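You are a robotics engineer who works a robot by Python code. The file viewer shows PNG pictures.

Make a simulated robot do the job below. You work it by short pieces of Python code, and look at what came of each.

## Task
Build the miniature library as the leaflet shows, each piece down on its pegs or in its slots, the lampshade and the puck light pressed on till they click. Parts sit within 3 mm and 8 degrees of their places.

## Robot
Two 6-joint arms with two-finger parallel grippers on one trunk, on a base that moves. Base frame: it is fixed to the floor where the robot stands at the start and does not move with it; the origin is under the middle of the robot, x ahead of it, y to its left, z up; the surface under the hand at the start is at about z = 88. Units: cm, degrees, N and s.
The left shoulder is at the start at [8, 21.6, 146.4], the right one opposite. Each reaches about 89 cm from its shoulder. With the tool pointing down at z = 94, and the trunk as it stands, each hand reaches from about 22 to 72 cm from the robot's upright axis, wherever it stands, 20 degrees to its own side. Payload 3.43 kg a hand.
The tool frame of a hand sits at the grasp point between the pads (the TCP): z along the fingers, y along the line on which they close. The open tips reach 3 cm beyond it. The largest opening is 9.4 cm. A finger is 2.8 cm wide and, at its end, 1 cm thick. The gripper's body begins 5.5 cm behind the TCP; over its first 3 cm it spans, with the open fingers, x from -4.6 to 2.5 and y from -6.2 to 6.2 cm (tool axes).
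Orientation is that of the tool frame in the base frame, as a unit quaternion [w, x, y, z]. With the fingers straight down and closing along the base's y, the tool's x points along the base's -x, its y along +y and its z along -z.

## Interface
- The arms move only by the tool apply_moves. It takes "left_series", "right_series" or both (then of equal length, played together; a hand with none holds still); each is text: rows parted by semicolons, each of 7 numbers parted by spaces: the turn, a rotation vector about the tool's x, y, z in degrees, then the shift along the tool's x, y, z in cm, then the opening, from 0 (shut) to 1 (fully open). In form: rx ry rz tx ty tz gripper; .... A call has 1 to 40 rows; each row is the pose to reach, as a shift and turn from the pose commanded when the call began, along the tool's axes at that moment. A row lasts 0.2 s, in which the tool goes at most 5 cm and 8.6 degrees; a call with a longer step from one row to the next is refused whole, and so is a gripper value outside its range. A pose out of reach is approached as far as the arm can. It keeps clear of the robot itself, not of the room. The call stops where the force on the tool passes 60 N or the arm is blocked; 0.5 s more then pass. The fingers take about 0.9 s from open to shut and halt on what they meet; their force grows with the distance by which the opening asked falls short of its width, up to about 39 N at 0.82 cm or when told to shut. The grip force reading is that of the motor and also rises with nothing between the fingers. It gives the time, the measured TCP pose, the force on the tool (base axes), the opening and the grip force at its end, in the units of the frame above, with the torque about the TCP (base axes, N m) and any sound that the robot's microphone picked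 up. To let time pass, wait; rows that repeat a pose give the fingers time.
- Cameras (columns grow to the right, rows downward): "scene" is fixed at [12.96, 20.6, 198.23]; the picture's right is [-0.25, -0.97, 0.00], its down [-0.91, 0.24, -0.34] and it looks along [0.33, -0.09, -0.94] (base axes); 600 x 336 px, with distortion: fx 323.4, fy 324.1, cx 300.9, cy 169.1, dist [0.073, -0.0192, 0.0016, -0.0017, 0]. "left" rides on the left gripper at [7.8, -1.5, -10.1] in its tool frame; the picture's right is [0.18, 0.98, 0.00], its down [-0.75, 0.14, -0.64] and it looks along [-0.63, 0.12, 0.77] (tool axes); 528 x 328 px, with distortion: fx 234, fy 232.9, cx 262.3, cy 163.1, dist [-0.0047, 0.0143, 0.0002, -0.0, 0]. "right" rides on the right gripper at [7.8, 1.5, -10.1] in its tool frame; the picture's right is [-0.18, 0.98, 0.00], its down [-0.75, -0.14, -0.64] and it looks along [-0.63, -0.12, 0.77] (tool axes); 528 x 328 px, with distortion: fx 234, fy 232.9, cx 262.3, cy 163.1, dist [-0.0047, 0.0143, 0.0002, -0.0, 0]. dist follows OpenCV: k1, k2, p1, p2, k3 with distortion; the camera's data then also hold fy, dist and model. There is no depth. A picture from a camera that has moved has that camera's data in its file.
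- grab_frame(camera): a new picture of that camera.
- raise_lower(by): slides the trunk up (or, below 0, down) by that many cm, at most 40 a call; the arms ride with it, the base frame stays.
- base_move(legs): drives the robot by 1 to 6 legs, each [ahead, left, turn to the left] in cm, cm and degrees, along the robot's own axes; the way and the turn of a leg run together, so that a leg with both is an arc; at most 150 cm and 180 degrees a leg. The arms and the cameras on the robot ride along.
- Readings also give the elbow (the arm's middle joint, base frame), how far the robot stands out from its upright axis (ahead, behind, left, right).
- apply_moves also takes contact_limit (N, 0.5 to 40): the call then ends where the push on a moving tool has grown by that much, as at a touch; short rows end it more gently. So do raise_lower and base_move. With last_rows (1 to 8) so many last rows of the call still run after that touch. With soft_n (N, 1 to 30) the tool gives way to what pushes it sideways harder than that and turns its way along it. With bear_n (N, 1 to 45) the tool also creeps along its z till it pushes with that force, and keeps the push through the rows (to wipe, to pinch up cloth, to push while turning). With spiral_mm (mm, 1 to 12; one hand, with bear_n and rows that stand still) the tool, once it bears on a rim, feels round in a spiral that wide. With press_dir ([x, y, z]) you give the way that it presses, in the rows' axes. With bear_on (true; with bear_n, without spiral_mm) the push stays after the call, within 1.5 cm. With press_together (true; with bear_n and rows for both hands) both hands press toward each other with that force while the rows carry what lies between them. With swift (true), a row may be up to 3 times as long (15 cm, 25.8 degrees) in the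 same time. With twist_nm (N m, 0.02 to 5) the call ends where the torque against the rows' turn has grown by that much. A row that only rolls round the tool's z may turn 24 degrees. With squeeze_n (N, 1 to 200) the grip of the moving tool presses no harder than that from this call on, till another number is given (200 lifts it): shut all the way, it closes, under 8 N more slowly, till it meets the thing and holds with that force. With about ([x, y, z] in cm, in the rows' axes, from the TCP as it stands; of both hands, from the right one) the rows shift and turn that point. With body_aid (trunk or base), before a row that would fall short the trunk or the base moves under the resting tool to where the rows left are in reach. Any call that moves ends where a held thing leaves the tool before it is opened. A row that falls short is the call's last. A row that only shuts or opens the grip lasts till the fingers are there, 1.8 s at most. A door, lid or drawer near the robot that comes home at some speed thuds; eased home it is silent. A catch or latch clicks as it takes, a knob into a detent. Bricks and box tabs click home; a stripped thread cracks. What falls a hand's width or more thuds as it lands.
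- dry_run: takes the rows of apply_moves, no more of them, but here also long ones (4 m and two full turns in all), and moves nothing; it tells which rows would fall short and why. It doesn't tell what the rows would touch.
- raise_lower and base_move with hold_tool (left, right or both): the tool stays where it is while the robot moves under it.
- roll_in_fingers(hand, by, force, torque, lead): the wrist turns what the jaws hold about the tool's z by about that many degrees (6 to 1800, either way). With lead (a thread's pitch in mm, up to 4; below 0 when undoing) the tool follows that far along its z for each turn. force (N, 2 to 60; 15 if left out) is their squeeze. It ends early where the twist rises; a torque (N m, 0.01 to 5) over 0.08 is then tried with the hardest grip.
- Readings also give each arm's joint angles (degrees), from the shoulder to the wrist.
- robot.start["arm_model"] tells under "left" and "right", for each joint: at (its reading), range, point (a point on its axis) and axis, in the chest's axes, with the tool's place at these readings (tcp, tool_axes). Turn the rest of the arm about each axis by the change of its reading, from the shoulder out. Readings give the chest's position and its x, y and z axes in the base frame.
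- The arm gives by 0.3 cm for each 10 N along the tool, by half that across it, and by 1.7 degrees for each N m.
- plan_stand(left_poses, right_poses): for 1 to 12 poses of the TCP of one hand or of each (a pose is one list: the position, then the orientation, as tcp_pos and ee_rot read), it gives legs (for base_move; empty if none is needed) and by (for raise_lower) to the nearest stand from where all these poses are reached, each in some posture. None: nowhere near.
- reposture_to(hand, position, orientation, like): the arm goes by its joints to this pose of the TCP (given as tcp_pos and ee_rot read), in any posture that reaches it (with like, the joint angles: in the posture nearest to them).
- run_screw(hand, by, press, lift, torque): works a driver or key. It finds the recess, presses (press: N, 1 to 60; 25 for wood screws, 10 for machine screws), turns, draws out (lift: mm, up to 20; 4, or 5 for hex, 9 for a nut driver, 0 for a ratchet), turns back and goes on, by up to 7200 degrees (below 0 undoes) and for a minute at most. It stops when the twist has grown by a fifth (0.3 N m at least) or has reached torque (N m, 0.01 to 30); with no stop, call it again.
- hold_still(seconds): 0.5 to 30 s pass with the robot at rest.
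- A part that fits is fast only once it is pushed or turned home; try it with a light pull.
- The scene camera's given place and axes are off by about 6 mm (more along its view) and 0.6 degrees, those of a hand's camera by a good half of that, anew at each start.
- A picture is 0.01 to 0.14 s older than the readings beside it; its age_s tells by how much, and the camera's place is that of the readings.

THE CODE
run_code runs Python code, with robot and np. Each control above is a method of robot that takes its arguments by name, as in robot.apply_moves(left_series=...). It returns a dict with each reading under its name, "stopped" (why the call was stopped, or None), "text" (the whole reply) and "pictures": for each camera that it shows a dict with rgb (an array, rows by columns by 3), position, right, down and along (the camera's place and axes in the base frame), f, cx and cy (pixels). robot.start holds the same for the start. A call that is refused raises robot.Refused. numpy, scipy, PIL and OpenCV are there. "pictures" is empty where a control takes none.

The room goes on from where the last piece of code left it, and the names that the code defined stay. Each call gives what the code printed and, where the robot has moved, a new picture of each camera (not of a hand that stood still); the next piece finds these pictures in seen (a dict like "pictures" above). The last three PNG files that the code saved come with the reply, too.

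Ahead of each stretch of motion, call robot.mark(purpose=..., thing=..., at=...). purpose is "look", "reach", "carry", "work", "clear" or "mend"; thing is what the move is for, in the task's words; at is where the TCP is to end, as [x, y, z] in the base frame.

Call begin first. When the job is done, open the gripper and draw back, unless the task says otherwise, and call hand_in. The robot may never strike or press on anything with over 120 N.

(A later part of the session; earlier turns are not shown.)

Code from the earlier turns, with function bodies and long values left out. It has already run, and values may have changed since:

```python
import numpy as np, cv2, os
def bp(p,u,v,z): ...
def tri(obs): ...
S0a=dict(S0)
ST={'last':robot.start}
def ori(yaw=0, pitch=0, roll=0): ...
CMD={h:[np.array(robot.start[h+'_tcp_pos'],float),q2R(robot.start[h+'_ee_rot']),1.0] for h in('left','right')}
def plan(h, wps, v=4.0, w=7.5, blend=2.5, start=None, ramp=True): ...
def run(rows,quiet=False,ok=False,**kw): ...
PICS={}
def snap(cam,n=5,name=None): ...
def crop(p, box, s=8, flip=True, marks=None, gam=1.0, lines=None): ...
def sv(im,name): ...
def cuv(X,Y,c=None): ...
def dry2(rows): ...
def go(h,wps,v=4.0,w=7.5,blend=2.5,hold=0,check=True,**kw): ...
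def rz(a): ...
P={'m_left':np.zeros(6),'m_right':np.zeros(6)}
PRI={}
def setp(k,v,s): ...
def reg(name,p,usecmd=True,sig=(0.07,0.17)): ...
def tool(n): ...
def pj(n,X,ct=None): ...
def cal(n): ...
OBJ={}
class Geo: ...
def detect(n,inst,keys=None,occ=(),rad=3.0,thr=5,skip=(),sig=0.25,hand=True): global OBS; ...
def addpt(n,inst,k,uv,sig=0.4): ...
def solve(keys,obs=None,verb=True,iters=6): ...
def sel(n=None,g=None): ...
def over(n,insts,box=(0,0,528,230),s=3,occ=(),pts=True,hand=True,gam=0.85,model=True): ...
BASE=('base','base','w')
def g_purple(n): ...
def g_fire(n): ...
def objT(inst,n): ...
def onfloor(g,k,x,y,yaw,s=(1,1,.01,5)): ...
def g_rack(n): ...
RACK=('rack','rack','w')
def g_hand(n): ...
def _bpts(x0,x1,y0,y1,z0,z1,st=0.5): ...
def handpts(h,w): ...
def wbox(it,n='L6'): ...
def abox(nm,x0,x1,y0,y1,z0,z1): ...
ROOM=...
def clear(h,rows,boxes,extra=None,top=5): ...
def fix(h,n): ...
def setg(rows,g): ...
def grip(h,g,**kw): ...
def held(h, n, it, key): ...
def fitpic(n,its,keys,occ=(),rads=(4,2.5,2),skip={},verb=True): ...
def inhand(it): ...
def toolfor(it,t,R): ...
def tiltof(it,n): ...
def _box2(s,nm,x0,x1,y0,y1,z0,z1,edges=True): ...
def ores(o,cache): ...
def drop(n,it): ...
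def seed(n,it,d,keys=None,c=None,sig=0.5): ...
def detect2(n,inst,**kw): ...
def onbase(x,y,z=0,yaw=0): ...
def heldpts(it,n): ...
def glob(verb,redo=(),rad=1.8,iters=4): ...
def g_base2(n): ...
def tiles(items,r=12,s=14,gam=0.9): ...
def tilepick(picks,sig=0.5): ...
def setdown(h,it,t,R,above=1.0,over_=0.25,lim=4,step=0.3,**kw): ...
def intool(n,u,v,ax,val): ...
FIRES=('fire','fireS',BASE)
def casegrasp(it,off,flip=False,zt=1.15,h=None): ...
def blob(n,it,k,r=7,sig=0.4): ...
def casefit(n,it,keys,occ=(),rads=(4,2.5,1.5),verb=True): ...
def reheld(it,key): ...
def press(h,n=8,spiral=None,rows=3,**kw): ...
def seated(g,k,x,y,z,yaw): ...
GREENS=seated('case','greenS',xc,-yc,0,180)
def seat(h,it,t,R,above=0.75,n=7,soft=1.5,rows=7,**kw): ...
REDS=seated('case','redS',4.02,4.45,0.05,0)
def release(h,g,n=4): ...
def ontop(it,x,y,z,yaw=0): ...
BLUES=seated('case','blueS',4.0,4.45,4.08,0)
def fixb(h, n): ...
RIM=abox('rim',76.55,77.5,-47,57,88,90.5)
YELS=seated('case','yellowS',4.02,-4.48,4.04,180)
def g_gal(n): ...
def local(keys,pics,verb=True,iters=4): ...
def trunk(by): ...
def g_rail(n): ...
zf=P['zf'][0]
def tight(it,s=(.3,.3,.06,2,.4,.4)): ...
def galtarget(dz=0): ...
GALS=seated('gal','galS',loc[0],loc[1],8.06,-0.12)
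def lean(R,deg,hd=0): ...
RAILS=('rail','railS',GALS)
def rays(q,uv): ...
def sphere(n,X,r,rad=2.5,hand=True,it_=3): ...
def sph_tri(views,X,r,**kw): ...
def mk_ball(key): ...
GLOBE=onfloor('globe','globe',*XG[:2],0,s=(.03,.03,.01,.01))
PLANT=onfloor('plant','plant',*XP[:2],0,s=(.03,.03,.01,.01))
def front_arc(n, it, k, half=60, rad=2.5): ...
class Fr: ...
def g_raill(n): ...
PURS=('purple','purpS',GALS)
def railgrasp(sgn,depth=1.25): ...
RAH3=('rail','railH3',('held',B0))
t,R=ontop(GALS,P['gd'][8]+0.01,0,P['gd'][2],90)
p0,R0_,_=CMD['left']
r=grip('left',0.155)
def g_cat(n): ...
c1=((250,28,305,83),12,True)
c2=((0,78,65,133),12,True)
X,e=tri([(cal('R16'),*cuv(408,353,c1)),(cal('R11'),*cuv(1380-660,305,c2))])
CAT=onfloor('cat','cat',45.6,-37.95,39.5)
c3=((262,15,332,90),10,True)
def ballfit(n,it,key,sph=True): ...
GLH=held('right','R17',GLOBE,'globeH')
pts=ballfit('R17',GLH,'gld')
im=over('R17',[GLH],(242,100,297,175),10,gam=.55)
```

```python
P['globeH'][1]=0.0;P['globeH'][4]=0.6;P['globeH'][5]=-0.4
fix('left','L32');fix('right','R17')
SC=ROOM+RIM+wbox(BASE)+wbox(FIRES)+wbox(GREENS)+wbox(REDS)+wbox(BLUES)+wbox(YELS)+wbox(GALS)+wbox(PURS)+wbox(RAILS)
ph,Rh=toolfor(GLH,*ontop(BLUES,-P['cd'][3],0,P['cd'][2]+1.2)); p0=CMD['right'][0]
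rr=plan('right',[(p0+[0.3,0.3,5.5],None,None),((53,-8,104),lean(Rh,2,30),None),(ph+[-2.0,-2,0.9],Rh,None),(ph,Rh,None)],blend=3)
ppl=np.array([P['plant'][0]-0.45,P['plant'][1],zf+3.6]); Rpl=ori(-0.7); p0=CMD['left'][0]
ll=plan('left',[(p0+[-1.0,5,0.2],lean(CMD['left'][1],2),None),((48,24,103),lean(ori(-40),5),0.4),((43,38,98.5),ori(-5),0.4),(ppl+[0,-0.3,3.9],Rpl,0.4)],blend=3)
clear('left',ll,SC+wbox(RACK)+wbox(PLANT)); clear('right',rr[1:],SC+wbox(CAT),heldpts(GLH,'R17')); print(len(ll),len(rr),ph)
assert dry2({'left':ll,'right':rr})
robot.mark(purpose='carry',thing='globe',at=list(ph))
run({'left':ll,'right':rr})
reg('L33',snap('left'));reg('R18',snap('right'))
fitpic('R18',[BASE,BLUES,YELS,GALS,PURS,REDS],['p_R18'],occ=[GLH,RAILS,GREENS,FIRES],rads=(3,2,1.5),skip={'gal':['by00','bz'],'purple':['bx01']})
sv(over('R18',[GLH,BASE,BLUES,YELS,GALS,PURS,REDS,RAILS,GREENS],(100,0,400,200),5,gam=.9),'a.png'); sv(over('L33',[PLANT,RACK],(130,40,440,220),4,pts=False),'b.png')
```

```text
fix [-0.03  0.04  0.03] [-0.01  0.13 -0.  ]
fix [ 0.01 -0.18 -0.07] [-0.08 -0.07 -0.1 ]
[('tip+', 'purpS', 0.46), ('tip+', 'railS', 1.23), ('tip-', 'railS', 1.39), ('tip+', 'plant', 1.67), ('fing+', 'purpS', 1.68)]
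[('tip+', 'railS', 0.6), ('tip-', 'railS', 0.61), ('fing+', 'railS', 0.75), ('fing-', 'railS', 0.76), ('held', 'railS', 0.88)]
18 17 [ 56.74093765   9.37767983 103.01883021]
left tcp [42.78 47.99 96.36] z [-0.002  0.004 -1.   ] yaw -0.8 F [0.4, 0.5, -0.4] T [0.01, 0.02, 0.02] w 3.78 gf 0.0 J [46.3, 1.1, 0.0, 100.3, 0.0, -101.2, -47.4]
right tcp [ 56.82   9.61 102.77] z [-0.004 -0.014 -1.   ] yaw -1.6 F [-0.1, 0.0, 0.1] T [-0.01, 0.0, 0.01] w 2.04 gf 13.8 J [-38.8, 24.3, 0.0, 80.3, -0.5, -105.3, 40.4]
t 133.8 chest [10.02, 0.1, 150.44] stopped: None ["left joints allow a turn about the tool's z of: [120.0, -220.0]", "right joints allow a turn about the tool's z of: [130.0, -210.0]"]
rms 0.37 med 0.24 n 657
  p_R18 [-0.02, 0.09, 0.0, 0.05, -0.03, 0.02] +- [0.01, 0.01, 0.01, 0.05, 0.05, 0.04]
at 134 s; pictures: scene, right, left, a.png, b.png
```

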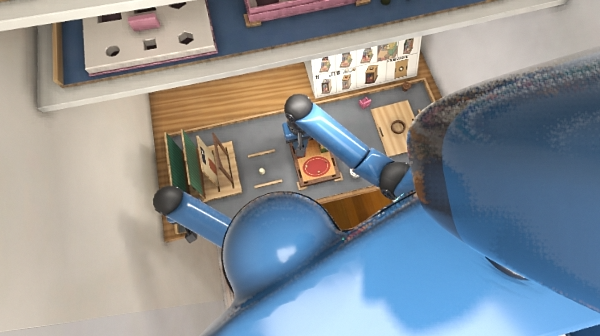

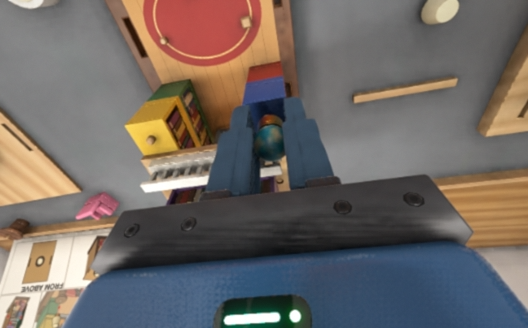

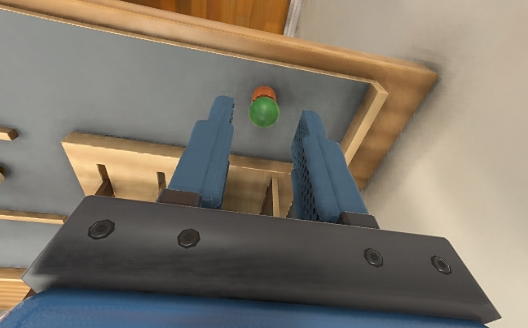

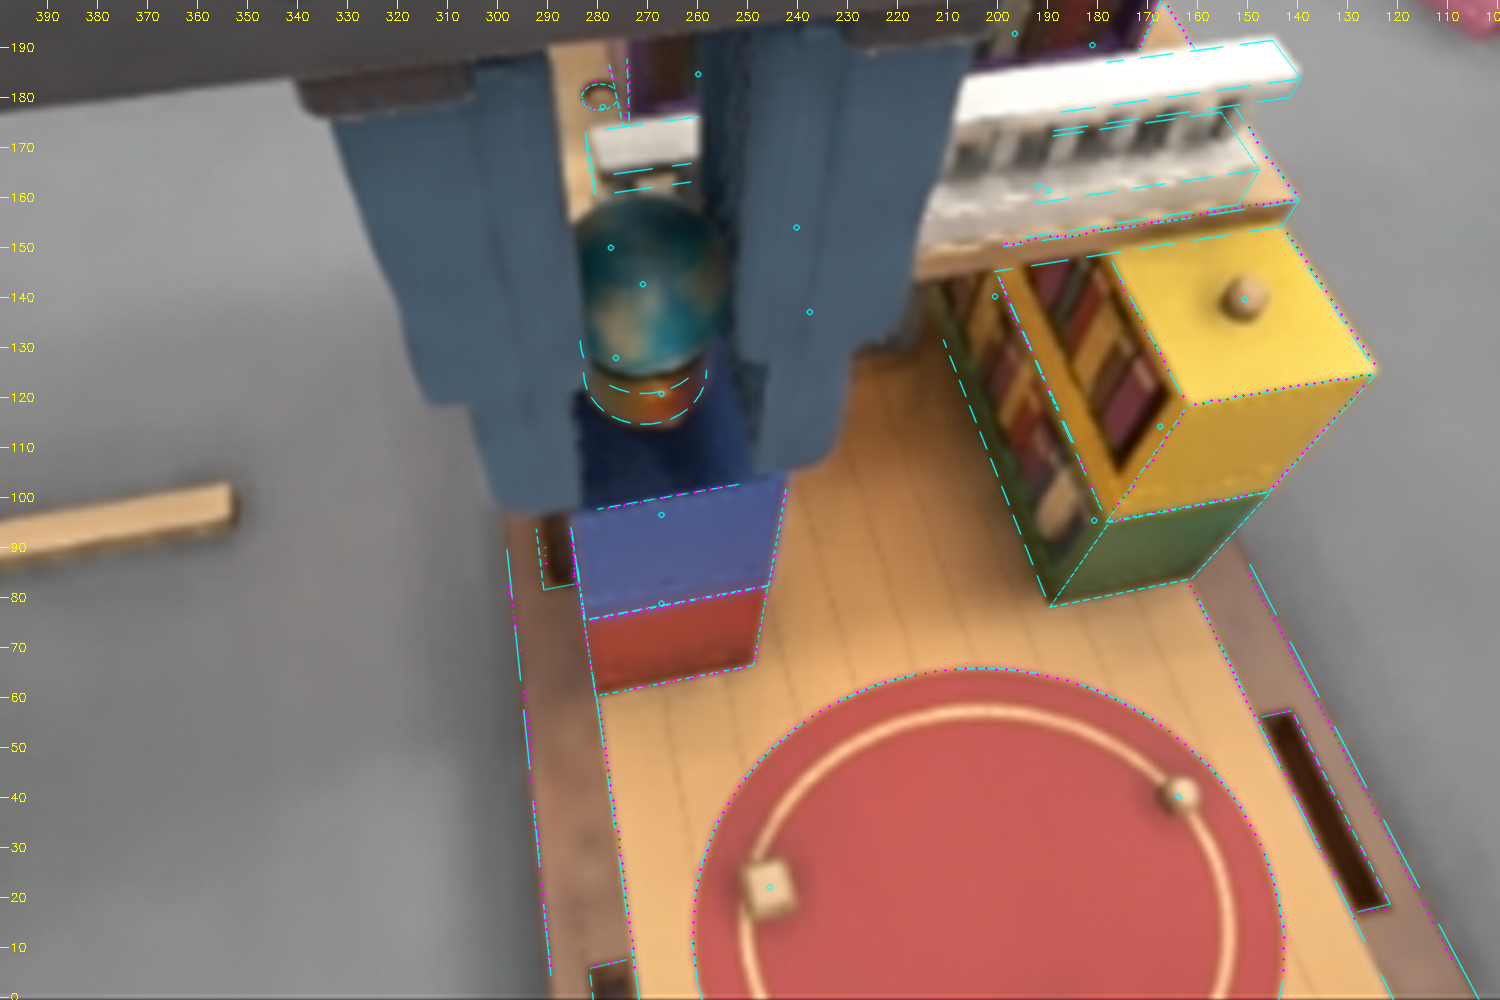

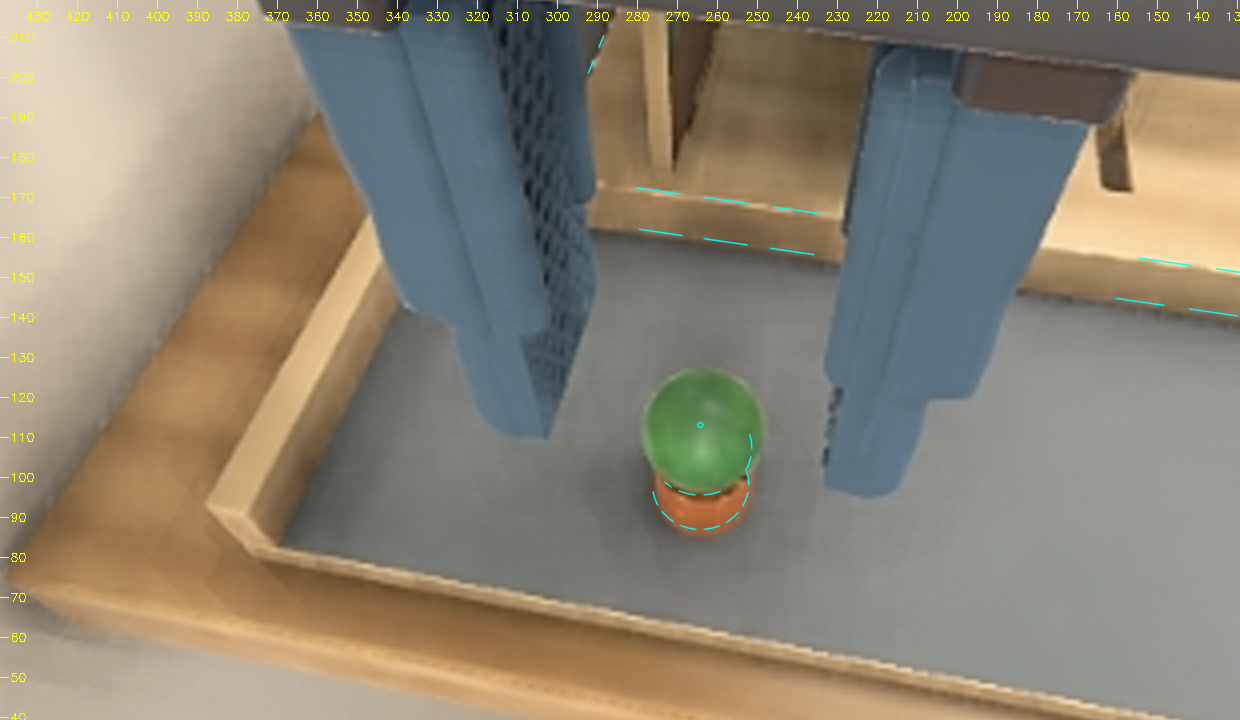

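```python
fix('right','R18')
t,R=ontop(BLUES,-P['cd'][3],0,P['cd'][2]); print(tiltof(GLH,'R18'),t)
robot.mark(purpose='carry',thing='globe',at=list(toolfor(GLH,t,R)[0]))
r=seat('right',GLH,t,R,above=0.75,n=3.5,soft=1.0,rows=9)
reg('R19',snap('right'),usecmd=False)
fitpic('R19',[BASE,BLUES,YELS,GALS,REDS],['p_R19'],occ=[GLH,RAILS,GREENS,FIRES,PURS],rads=(3,2,1.5),skip={'gal':['by00','bz']})
print(tiltof(GLH,'R19'),t)
sv(np.hstack([over('R18',[GLH,BLUES],(235,85,300,175),9,gam=.6,pts=False),over('R19',[GLH,BLUES],(235,85,300,175),9,gam=.6,pts=False)]),'a.png')
```

```text
fix [-0.    0.22 -0.16] [-0.02 -0.08  0.04]
(array([57.24,  9.56, 99.63]), 'yaw -0.8', 'lean(x,y)', array([-0.1,  0. ])) [57.2388041   9.33640567 98.59171327]
right tcp [ 56.79   9.47 101.75] z [-0.   -0.01 -1.  ] yaw -1.6 F [-1.0, -0.5, 3.3] T [0.01, 0.02, -0.01] w 2.04 gf 13.8 J [-38.6, 23.7, 0.0, 79.2, -0.4, -103.4, 40.2]
t 136.5 chest [10.02, 0.11, 150.44] stopped: None ["right joints allow a turn about the tool's z of: [130.0, -210.0]"]
height over seat -0.07 xy [0.05 0.09]
rms 0.38 med 0.25 n 634
  p_R19 [0.0, -0.01, 0.03, -0.1, 0.16, -0.24] +- [0.01, 0.01, 0.01, 0.06, 0.05, 0.04]
(array([57.26,  9.33, 98.47]), 'yaw -1.0', 'lean(x,y)', array([-0.1,  0. ])) [57.2388041   9.33640567 98.59171327]
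at 136 s; pictures: scene, right, a.png
```

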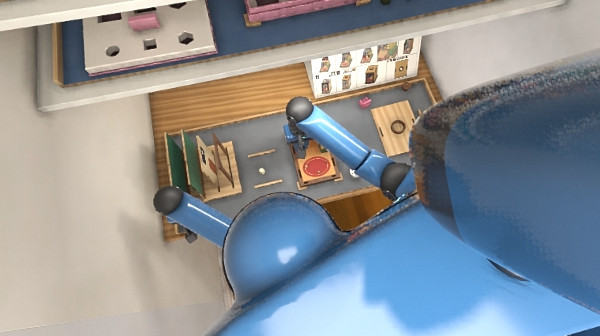

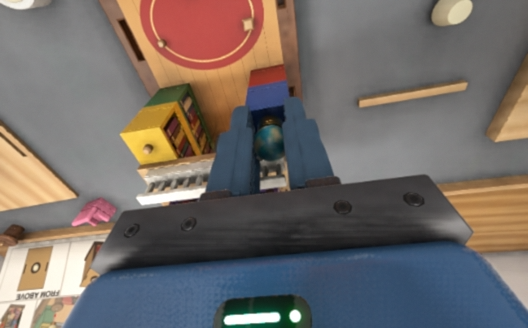

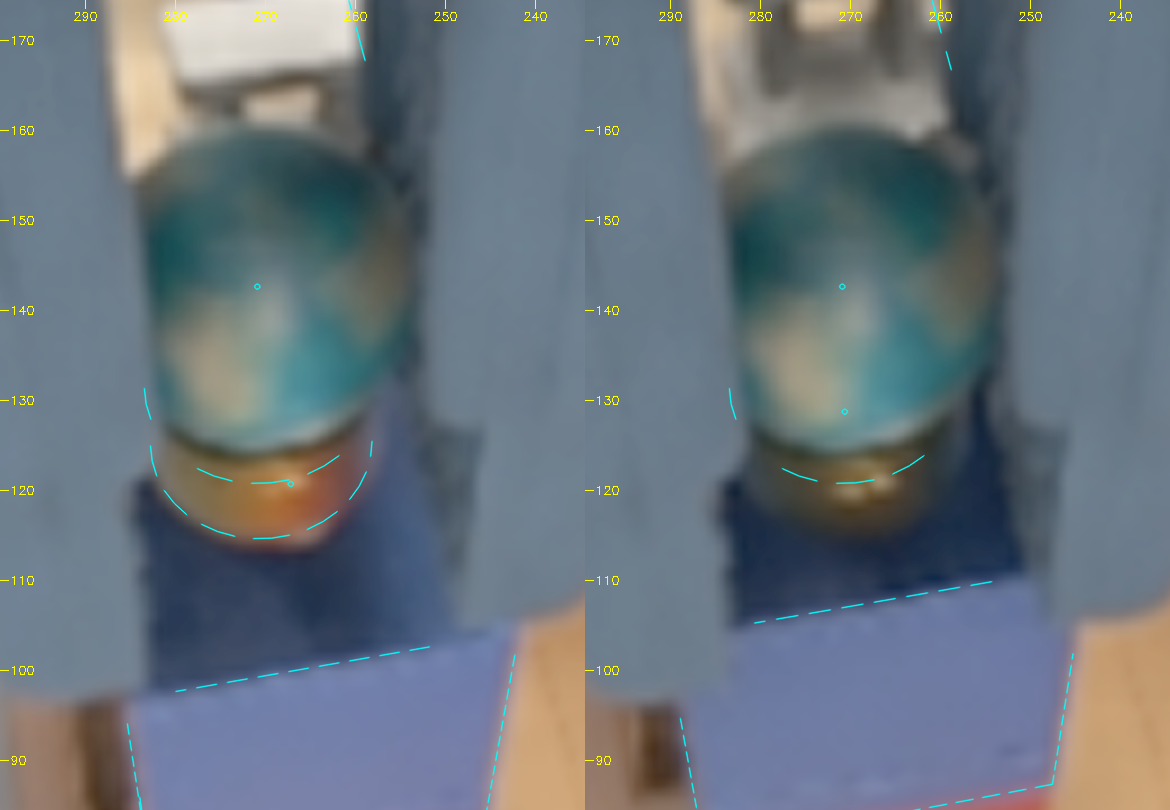

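```python
GLOS=('globe','globeS',BLUES); setp('globeS',[-P['cd'][3],0,P['cd'][2],0],[.1,.1,.1,.01])
def around(n,X,r=30,s=7,gam=0.8):
    u,v=np.round(pj(n,np.array(X,float))[0]).astype(int); box=(u-r,v-r,u+r,v+r); im=crop(PICS[n],box,s,True,gam=gam); cv2.putText(im,n,(5,im.shape[0]-8),0,0.6,(0,255,0),2); return im,(box,s,True)
def mosaic(items,r=30,s=7,gam=0.8,cols=4):
    ims=[];ST['mos']=[]
    for n,X in items:
        im,c=around(n,X,r,s,gam); ims.append(im); ST['mos'].append((n,c))
    while len(ims)%cols: ims.append(np.zeros_like(ims[0]))
    ST['mosg']=(2*r*s,cols); return np.vstack([np.hstack(ims[i:i+cols]) for i in range(0,len(ims),cols)])
def mpick(X,Y):
    W,cols=ST['mosg']; i=int(Y//W)*cols+int(X//W); n,c=ST['mos'][i]; return n,cuv(X%W,Y%W,c)
ch=(71.8,-19.5,90.3);tb_=(73.5,-37,90.3)
sv(mosaic([('R6',ch),('L18',ch),('L19',ch),('L27',ch),('R8',tb_),('R9',tb_),('R10',tb_),('R18',tb_)],r=32,s=7),'a.png')
```

```text
at 136 s; pictures: a.png
```

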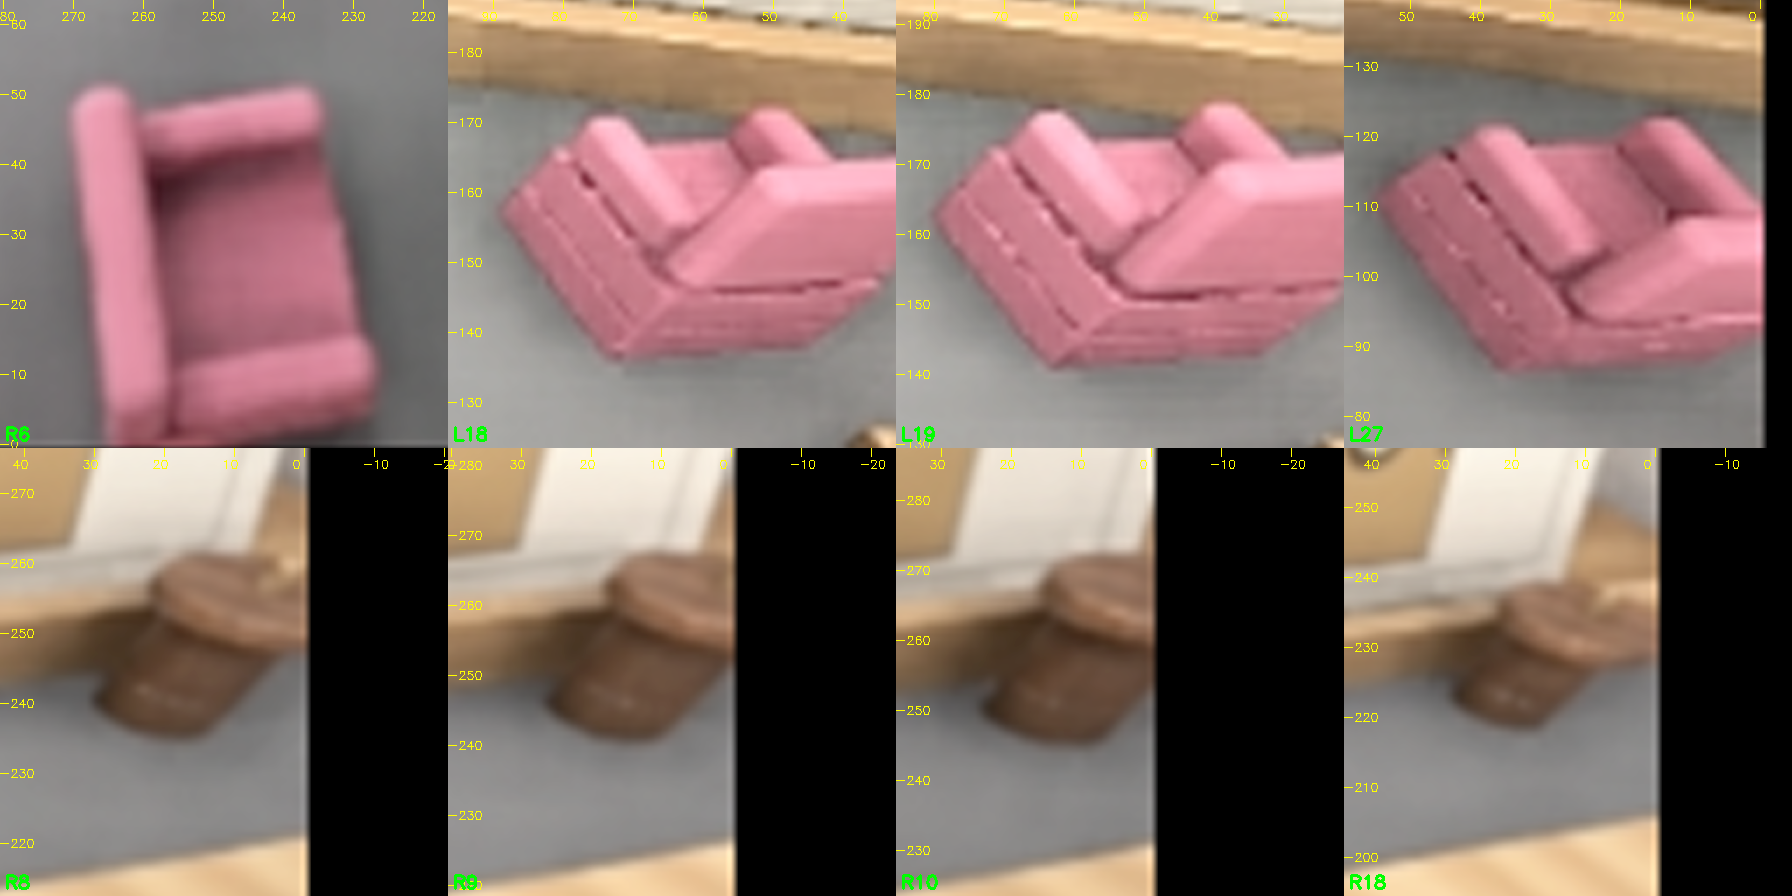

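```python
def mtri(*pts):
    X,e=tri([(cal(mpick(*p)[0]),*mpick(*p)[1]) for p in pts]); return X.round(2),np.round(np.abs(e).max(),1)
def mbp(p,z): n,uv=mpick(*p); return bp(cal(n),*uv,z).round(2)
print('chair foot',mbp((615,361),zf),mbp((501,212),zf),mbp((808,348),zf),mbp((1057,369),zf),mbp((932,212),zf),mbp((1263,356),zf))
print('back top',mtri((103,100),(775,178),(1228,174)),'arm',mtri((303,103),(606,130),(1048,126)),mtri((355,355),(768,120),(1222,116)))
for p in[(75,90),(130,90),(320,90),(377,410),(160,440)]: print(mbp(p,91.3))
print('table',mbp((152,715),zf),mbp((1502,705),zf))
X,e=tri([(cal('R8'),*mpick(285,570)[1]),(S0a,406.8,85.0)]); print(X,e)
```

```text
chair foot [ 70.13 -19.09  88.74] [ 73.06 -18.29  88.74] [ 70.93 -22.12  88.74] [ 70.16 -19.09  88.74] [ 73.15 -18.28  88.74] [ 70.96 -22.14  88.74]
back top (array([ 70.44, -18.88,  92.72]), np.float64(1.0)) arm (array([ 72.71, -18.35,  91.22]), np.float64(0.3)) (array([ 73.36, -20.87,  91.24]), np.float64(0.3))
[ 69.98 -18.49  91.3 ]
[ 70.64 -18.42  91.3 ]
[ 72.92 -18.18  91.3 ]
[ 73.62 -21.33  91.3 ]
[ 71.32 -21.85  91.3 ]
table [ 74.29 -37.76  88.74] [ 74.16 -37.55  88.74]
[ 73.7164933  -36.99435162  92.01442834] [array([-1. , -0.7]), array([-0.2, -0.3])]
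at 136 s; pictures: none, as the robot has not moved
```

```python
setp('hd',[1.53,1.57,1.6,0.7,4.15,0.7,2.7],[.1,.1,.2,.1,.2,.1,.2])
def g_chair(n):
    # local +x is the way the chair faces
    g=Geo();a,b,h,bt,bh,at,ah=P['hd']; g.box('b',-a,a,-b,b,0,h); g.box('k',-a,-a+bt,-b,b,h,bh)
    g.box('al',-a+bt,a,b-at,b,h,ah);g.box('ar',-a+bt,a,-b,-b+at,h,ah); return g
OBJ['chair']=g_chair; CHAIR=onfloor('chair','chair',72.03,-20.2,15.1)
fixb('right','R19')
fitpic('L33',[RACK],['p_L33'],rads=(2.5,1.5),verb=False,skip={'rack':['oz']})
o,a,al,pts=sphere('L33',np.array([*P['plant'][:2],zf+P['pld'][2]]),1.04,rad=3); addpt('L33',PLANT,'c',pj('L33',o+a*12)[0],0.2); solve(['p_L33'],sel(['L33']))
fix('left','L33')
SC+=wbox(GLOS)
t,R=objT(CHAIR,None); Rch=ori(P['chair'][3]+90,8); pch=t+R@[-P['hd'][0]+P['hd'][3]/2,0,6.05]-0.25*Rch.apply([0,0,1])*[1,1,0]/np.sin(np.radians(8))
p0,R0_,_=CMD['right']
robot.mark(purpose='clear',thing='globe',at=list(p0))
r=grip('right',0.36,quiet=True); print(r['right_gripper_width']); assert r['right_gripper_width']>3.1
rr=plan('right',[(p0+[-3.6,0,1.2],None,None),((53,-5,103),ori(20,3),0.36),((64,-17,100.5),ori(80,6),0.3),(pch+[0,-0.5,3.6],Rch,0.3)],blend=2)
ll=setg(plan('left',[(ppl,Rpl,None)],v=0.8),0.37); ll+=[(ppl,Rpl,0.37),(ppl,Rpl,0)]
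clear('right',rr,SC+wbox(CHAIR)); print(len(rr),len(ll),pch)
assert dry2({'left':ll,'right':rr})
robot.mark(purpose='reach',thing='plant and armchair',at=list(ppl))
run({'left':ll,'right':rr},squeeze_n=15)
reg('L34',snap('left'));reg('R20',snap('right'))
sv(np.hstack([over('R20',[CHAIR],(200,40,330,200),6,pts=False),over('L34',[PLANT],(210,40,330,200),6,pts=False)]),'a.png')
```

```text
fix [-0.04 -0.1  -0.06] [-0.11  0.23 -0.21]
rms 0.23 med 0.15 n 237
  p_L33 [0.1, 0.06, 0.02, -0.03, 0.03, -0.19] +- [0.02, 0.02, 0.03, 0.08, 0.13, 0.06]
fix [0.12 0.25 0.06] [ 0.07  0.07 -0.28]
3.43
[('tip+', 'blueS', 0.4), ('tip-', 'blueS', 0.47), ('tip+', 'globeS', 0.83), ('fing+', 'globeS', 0.84), ('fing-', 'globeS', 0.88)]
18 9 [ 70.95586842 -20.74876348  94.78992815]
left tcp [42.85 47.85 92.54] z [ 0.     0.004 -1.   ] yaw -0.3 F [-0.1, -0.8, 1.5] T [-0.02, -0.03, 0.01] w 1.95 gf 13.5 J [46.4, 0.9, 0.0, 93.5, 0.0, -94.3, -47.0]
right tcp [ 71.06 -21.13  98.41] z [-0.042  0.133 -0.99 ] yaw 105.2 F [-0.4, -0.7, 0.0] T [-0.01, 0.03, -0.03] w 2.9 gf 0.0 J [2.7, 31.4, 0.0, 60.4, 7.5, -94.4, -107.3]
t 141.4 chest [10.03, 0.09, 150.44] stopped: None ["left joints allow a turn about the tool's z of: [120.0, -220.0]", "right joints allow a turn about the tool's z of: [280.0, -60.0]"]
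at 141 s; pictures: scene, right, left, a.png
```

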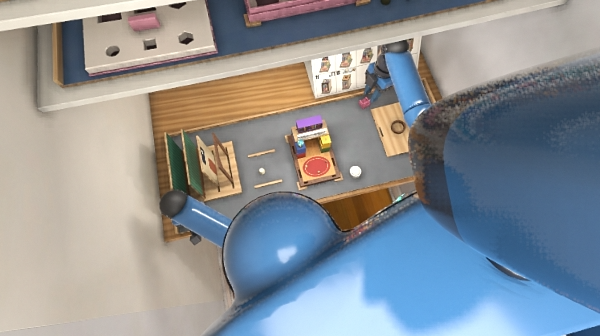

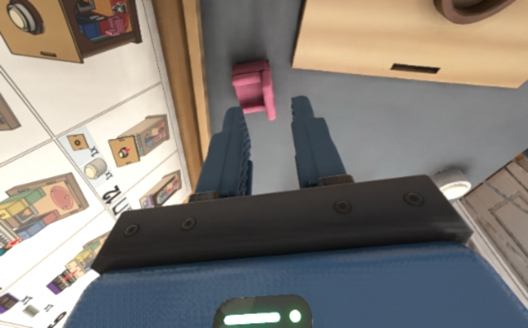

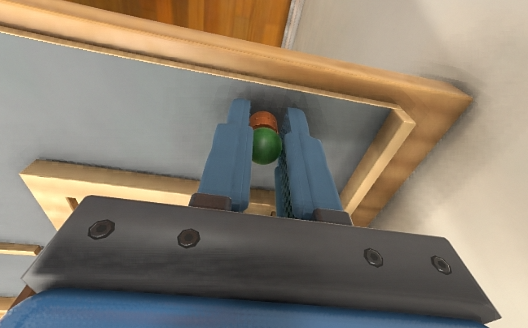

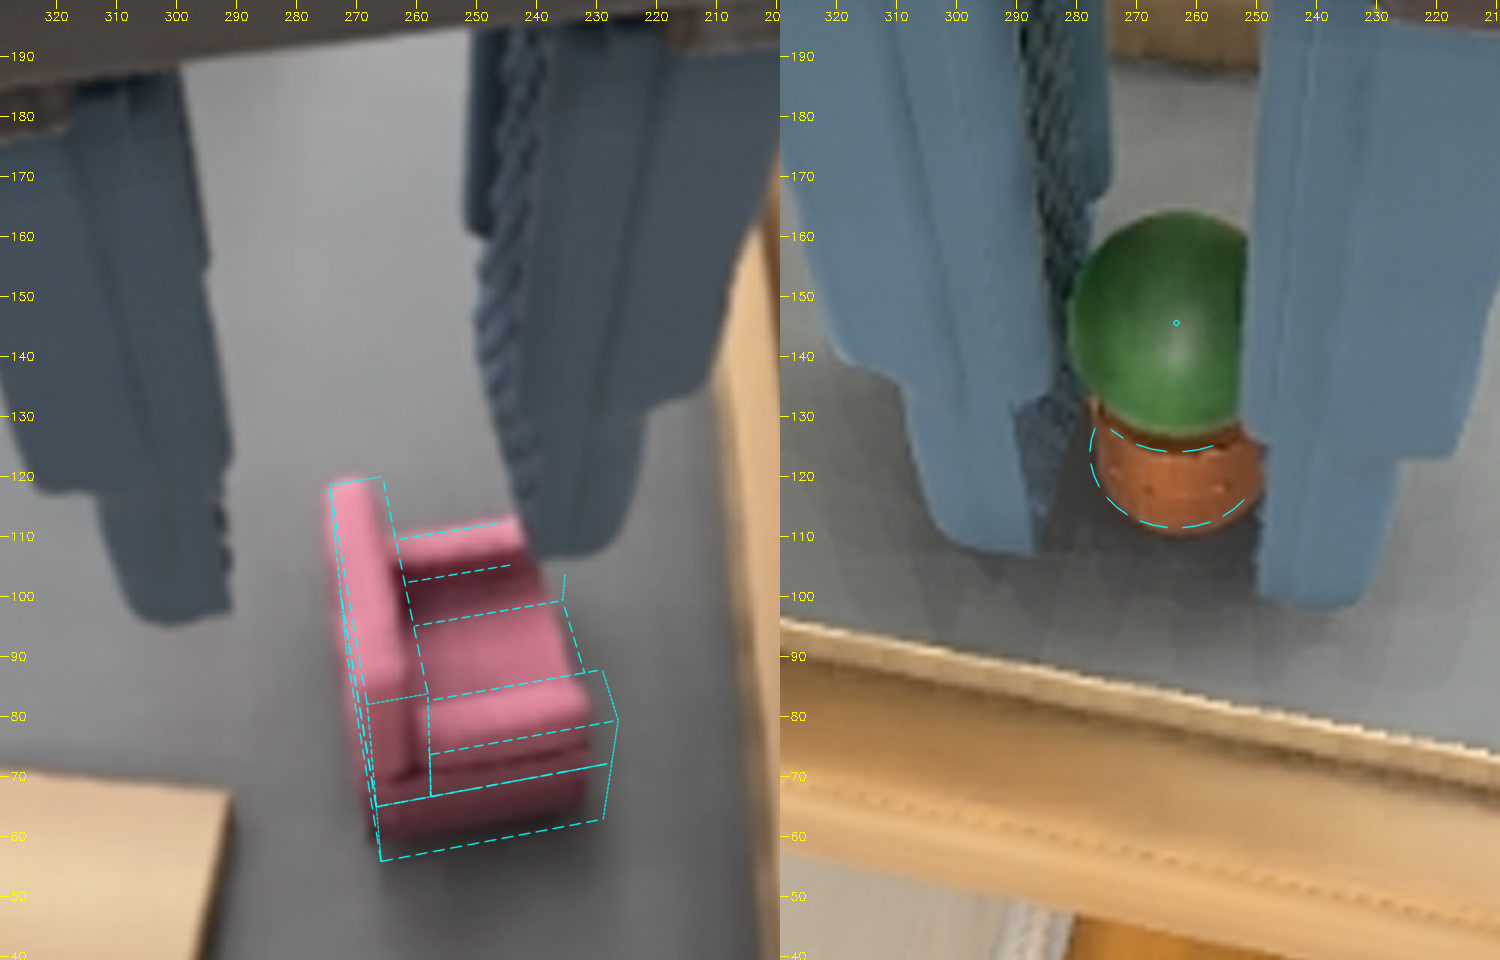

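```python
cR=((200,40,330,200),6,True)
for k,v in dict(b000=(368,843),b100=(584,800),b101=(590,748),b001=(364,790)).items(): addpt('R20',CHAIR,k,cuv(*v,cR),0.5)
for d in(dict(b010=(615,361),b110=(501,212),b000=(808,348),b011=(676,289),b111=(563,149)),dict(b010=(1057,369),b110=(932,212),b000=(1263,356),b011=(1118,297),b111=(998,147)),dict(b010=(1506,371),b110=(1379,200),b011=(1570,317),b111=(1450,148))):
    for k,v in d.items(): n,uv=mpick(*v); addpt(n,CHAIR,k,uv,0.7)
solve(['chair','hd','p_R20'],sel(None,['chair']))
for n in('L18','L19','L27'): detect(n,CHAIR,rad=1.5,keys=['bx10','by00','bz11'],thr=4)
detect('R20',CHAIR,rad=1.5,keys=['bx00','bz00','bz10','by00'],thr=3); detect('R6',CHAIR,rad=2,keys=['by11'],thr=3)
solve(['chair','hd','p_R20'],sel(None,['chair']))
t,R=objT(CHAIR,None)
for v in[(346,490),(385,672)]:
    for z in(3.8,4.0,4.2): print(z,(R.T@(bp(cal('R20'),*cuv(*v,cR),zf+z)-t)).round(2),end=' ')
    print()
fitpic('L34',[RACK],['p_L34'],rads=(2.5,1.5),verb=False,skip={'rack':['oz']})
PLH=held('left','L34',PLANT,'plantH'); PRI['plantH']=(np.array([0.45,0,P['plantH'][2],0,0,0]),np.array([.3,.04,.05,.01,1,1]))
ballfit('L34',PLH,'pld'); print(tiltof(PLH,'L34'))
sv(np.hstack([over('R20',[CHAIR],(215,45,290,130),10),over('L34',[PLH],(235,95,295,180),10)]),'a.png')
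```

```text
rms 0.98 med 0.49 n 36
  chair [71.93, -20.12, 88.8, 14.82] +- [0.04, 0.04, 0.01, 0.62]
  hd [1.49, 1.5, 1.58, 0.7, 4.15, 0.7, 2.7] +- [0.02, 0.04, 0.05, 0.1, 0.2, 0.1, 0.2]
  p_R20 [0.08, -0.04, -0.02, -0.05, -0.06, -0.02] +- [0.04, 0.06, 0.07, 0.17, 0.16, 0.17]
rms 0.63 med 0.31 n 168
  chair [71.96, -20.11, 88.8, 14.59] +- [0.01, 0.03, 0.01, 0.32]
  hd [1.5, 1.5, 1.46, 0.7, 4.15, 0.7, 2.7] +- [0.01, 0.03, 0.04, 0.1, 0.2, 0.1, 0.2]
  p_R20 [0.11, -0.03, -0.08, -0.02, -0.05, -0.03] +- [0.03, 0.06, 0.06, 0.17, 0.16, 0.16]
3.8 [-1.17  1.47  3.8 ] 4.0 [-1.18  1.32  4.  ] 4.2 [-1.19  1.17  4.2 ] 
3.8 [-1.08 -1.23  3.8 ] 4.0 [-1.1  -1.35  4.  ] 4.2 [-1.11 -1.46  4.2 ] 
rms 0.15 med 0.15 n 17
  plantH [0.38, -0.03, -3.68, -0.0, -1.15, 0.32] +- [0.03, 0.02, 0.05, 0.01, 0.51, 0.52]
(array([43.24, 47.97, 88.74]), 'yaw -0.0', 'lean(x,y)', array([0.3, 1.2]))
at 141 s; pictures: a.png
```

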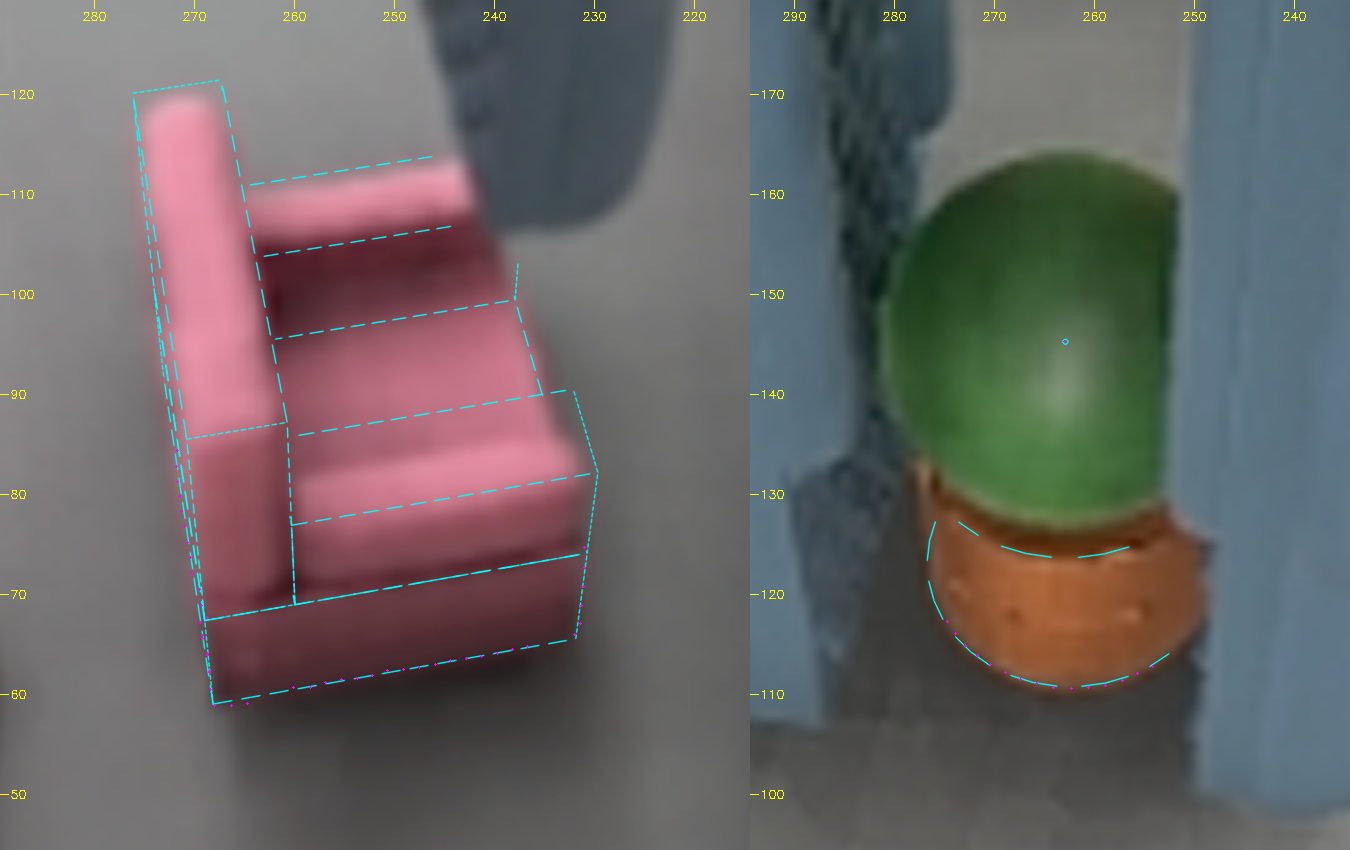

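```python
P['hd'][3:]=[0.66,4.08,0.6,2.55]
P['plantH'][4]=-0.6;P['plantH'][1]=-0.02
fix('left','L34');fix('right','R20')
t,R=objT(CHAIR,None); Rch=ori(P['chair'][3]+90,8); pch=t+R@[-1.5+0.35,0,5.92]-0.35*Rch.apply([0,0,1])*[1,1,0]/np.sin(np.radians(8))
rr=setg(plan('right',[(pch,Rch,None)],v=0.9),0.22); rr+=[(pch,Rch,0.22),(pch,Rch,0)]
ph,Rh=toolfor(PLH,*ontop(YELS,P['cd'][3],0,P['cd'][2]+1.2,180)); p0=CMD['left'][0]
ll=plan('left',[(p0+[-0.2,-0.5,4.5],None,None),((43.5,33,99.5),lean(Rh,3),None),((51,10,103.8),lean(Rh,5,-20),None),(ph+[-2.0,1.0,0.7],lean(Rh,1),None),(ph,Rh,None)],blend=3)
clear('left',ll[1:],SC+wbox(RACK),heldpts(PLH,'L34')); print(len(ll),len(rr),ph)
assert dry2({'left':ll,'right':rr})
robot.mark(purpose='carry',thing='plant',at=list(ph))
run({'left':ll,'right':rr},squeeze_n=15)
reg('L35',snap('left'));reg('R21',snap('right'))
fitpic('L35',[BASE,BLUES,YELS,GALS,GREENS,REDS],['p_L35'],occ=[PLH,RAILS,FIRES,PURS,GLOS],rads=(3,2,1.5),skip={'gal':['by00','bz']})
ballfit('L35',PLH,'pld'); print(tiltof(PLH,'L35'),ontop(YELS,P['cd'][3],0,P['cd'][2])[0])
sv(over('L35',[PLH,BASE,BLUES,YELS,GALS,REDS,RAILS,GREENS,GLOS],(180,0,480,210),5,gam=1.0),'a.png'); sv(over('R21',[CHAIR],(215,50,320,170),7,pts=False),'b.png')
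```

```text
fix [ 0.06 -0.03  0.08] [ 0.16 -0.07  0.31]
fix [ 0.15  0.02 -0.05] [-0.08  0.13  0.02]
[('tip+', 'railS', 0.61), ('tip-', 'railS', 0.61), ('fing+', 'railS', 0.78), ('fing-', 'railS', 0.78), ('held', 'railS', 0.85)]
16 9 [ 56.72745993   0.44198623 103.39429389]
left tcp [ 56.7    0.36 103.41] z [ 0.008  0.012 -1.   ] yaw -1.7 F [0.5, -0.2, -0.8] T [-0.03, 0.02, 0.02] w 1.95 gf 13.5 J [-29.3, 15.2, 0.0, 95.1, -0.9, -110.1, 27.1]
right tcp [ 70.93 -20.71  94.72] z [-0.032  0.138 -0.99 ] yaw 104.6 F [-0.4, 0.7, 0.5] T [0.01, 0.01, -0.01] w 0.63 gf 16.7 J [2.4, 31.9, 0.0, 52.8, 7.7, -87.0, -107.5]
t 145.1 chest [10.03, 0.08, 150.44] stopped: None ["left joints allow a turn about the tool's z of: [200.0, -140.0]", "right joints allow a turn about the tool's z of: [280.0, -60.0]"]
rms 0.34 med 0.25 n 742
  p_L35 [-0.04, -0.03, 0.04, -0.29, -0.06, -0.43] +- [0.01, 0.01, 0.01, 0.05, 0.05, 0.04]
rms 0.21 med 0.12 n 17
  plantH [0.39, -0.03, -3.68, -0.0, -1.39, -0.13] +- [0.03, 0.02, 0.05, 0.01, 0.51, 0.52]
(array([57.08,  0.37, 99.77]), 'yaw -1.6', 'lean(x,y)', array([-0.6,  1.1])) [57.12773071  0.45311207 98.51772471]
at 145 s; pictures: scene, right, left, a.png, b.png
```

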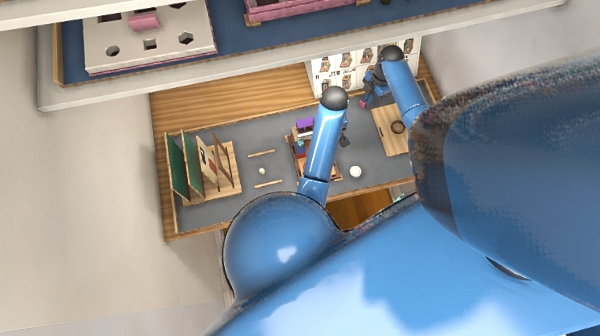

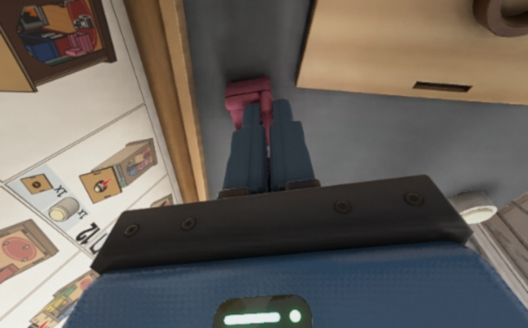

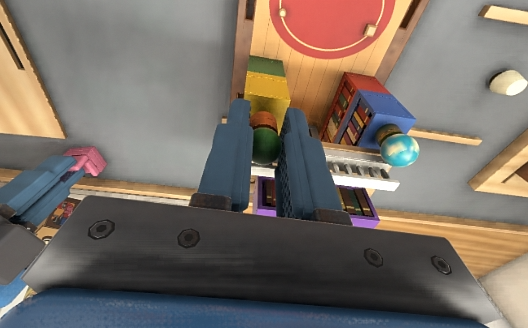

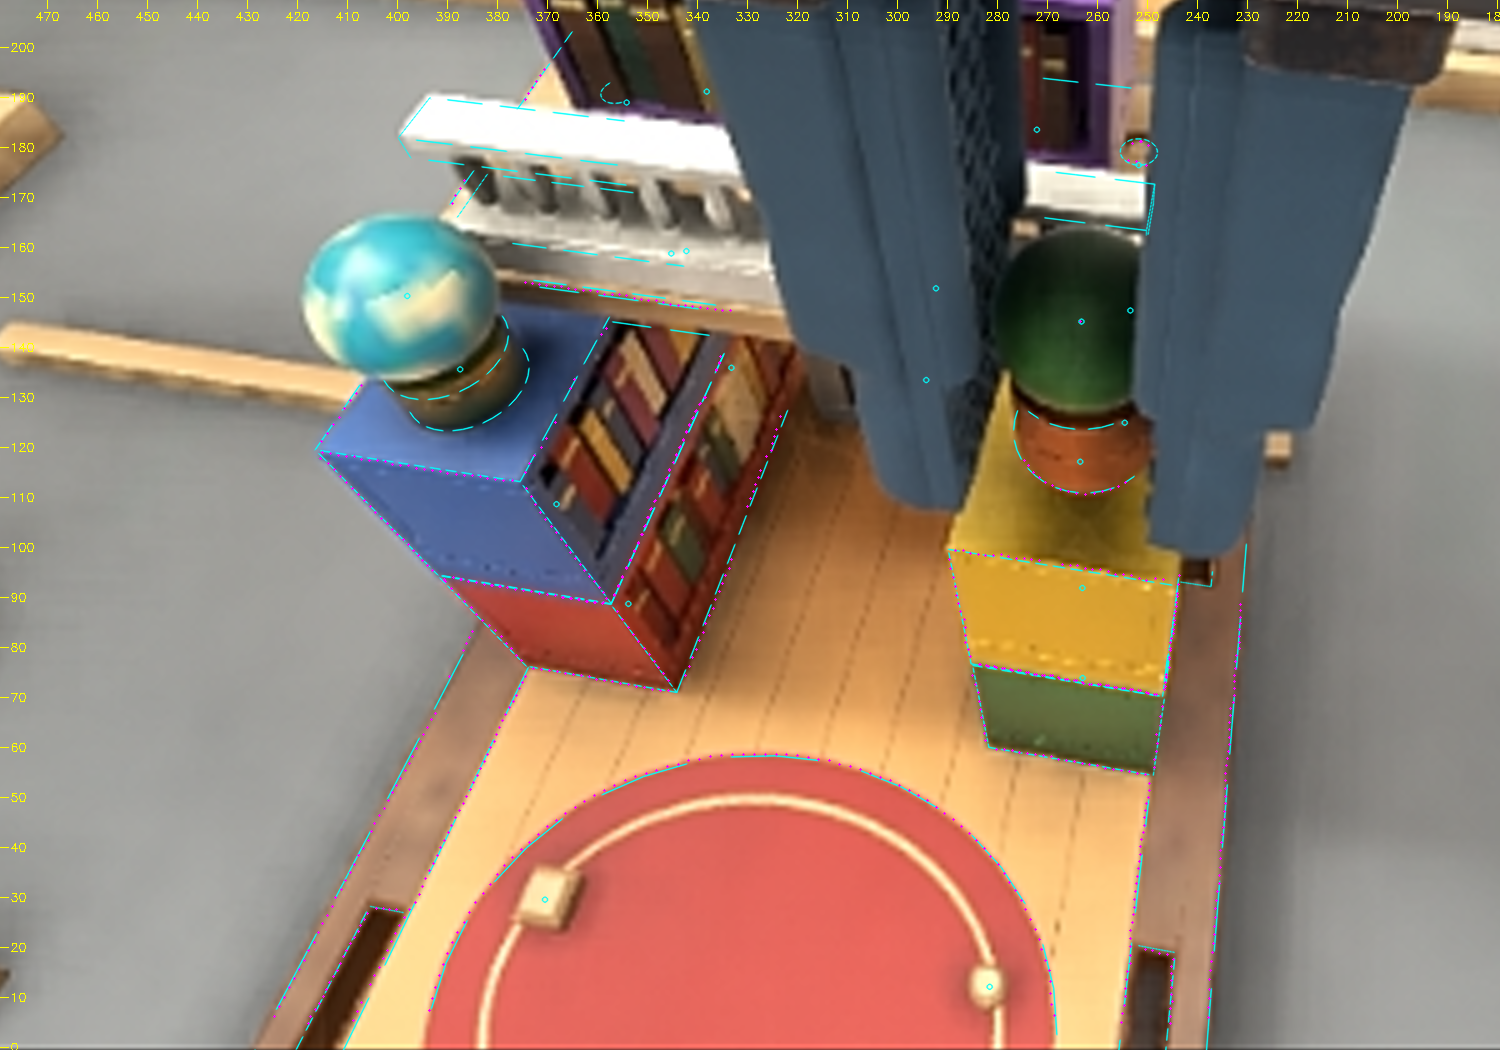

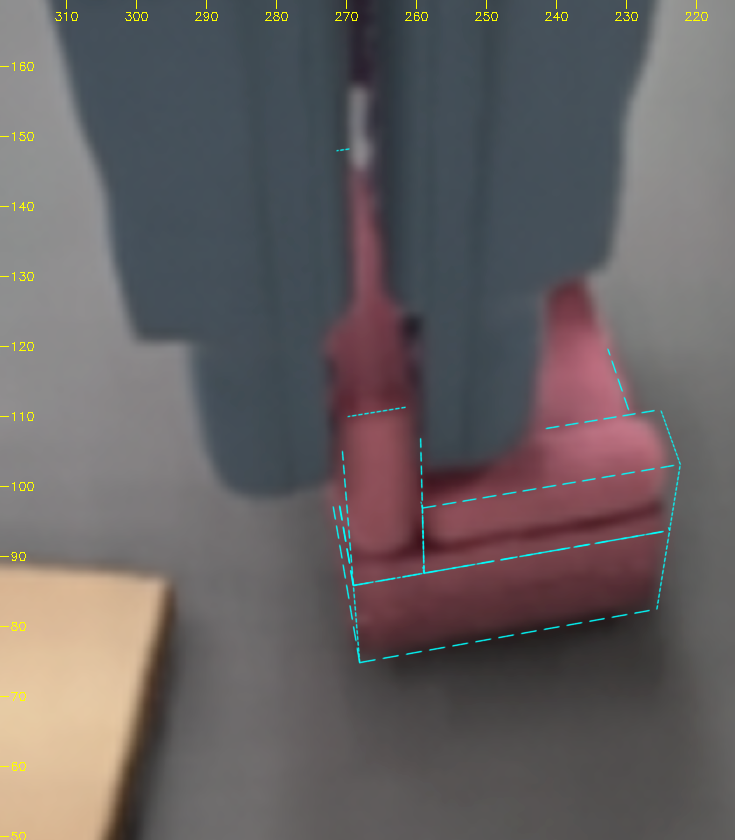

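```python
P['plantH'][4]=-0.7;P['plantH'][1]=-0.02
fix('left','L35')
t,R=ontop(YELS,P['cd'][3],0,P['cd'][2],180)
robot.mark(purpose='carry',thing='plant',at=list(toolfor(PLH,t,R)[0]))
r=seat('left',PLH,t,R,above=0.78,n=3.5,soft=1.0,rows=9)
reg('L36',snap('left'),usecmd=False)
fitpic('L36',[BASE,BLUES,YELS,GALS,GREENS,REDS],['p_L36'],occ=[PLH,RAILS,FIRES,PURS,GLOS],rads=(3,2,1.5),skip={'gal':['by00','bz']})
ballfit('L36',PLH,'pld'); print(tiltof(PLH,'L36'),t)
sh=(54.1,24.3,90)
sv(mosaic([('L5',sh),('L12',sh),('L13',sh),('L14',sh),('L15',sh),('L35',sh),('L36',sh),('R19',sh)],r=32,s=7,gam=1.3),'a.png')
```

```text
fix [-0.07 -0.05  0.06] [-0.33 -0.14 -0.58]
left tcp [ 56.83   0.45 102.29] z [-0.006  0.016 -1.   ] yaw -1.1 F [-0.6, 0.4, 3.3] T [0.07, -0.04, -0.01] w 1.95 gf 13.6 J [-29.1, 15.5, 0.0, 92.5, -0.7, -108.9, 27.5]
t 148.0 chest [9.89, 0.02, 150.36] stopped: None ["left joints allow a turn about the tool's z of: [200.0, -140.0]"]
height over seat 0.09 xy [0.09 0.01]
rms 0.38 med 0.28 n 768
  p_L36 [0.02, -0.0, 0.03, -0.31, 0.16, -0.19] +- [0.01, 0.01, 0.01, 0.05, 0.05, 0.03]
rms 0.40 med 0.07 n 18
  plantH [0.43, -0.0, -3.68, 0.0, -0.16, -0.1] +- [0.03, 0.02, 0.05, 0.01, 0.52, 0.52]
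(array([57.19,  0.48, 98.6 ]), 'yaw -0.9', 'lean(x,y)', array([ 0.6, -0.3])) [57.12773071  0.45311207 98.51772471]
at 148 s; pictures: scene, left, a.png
```

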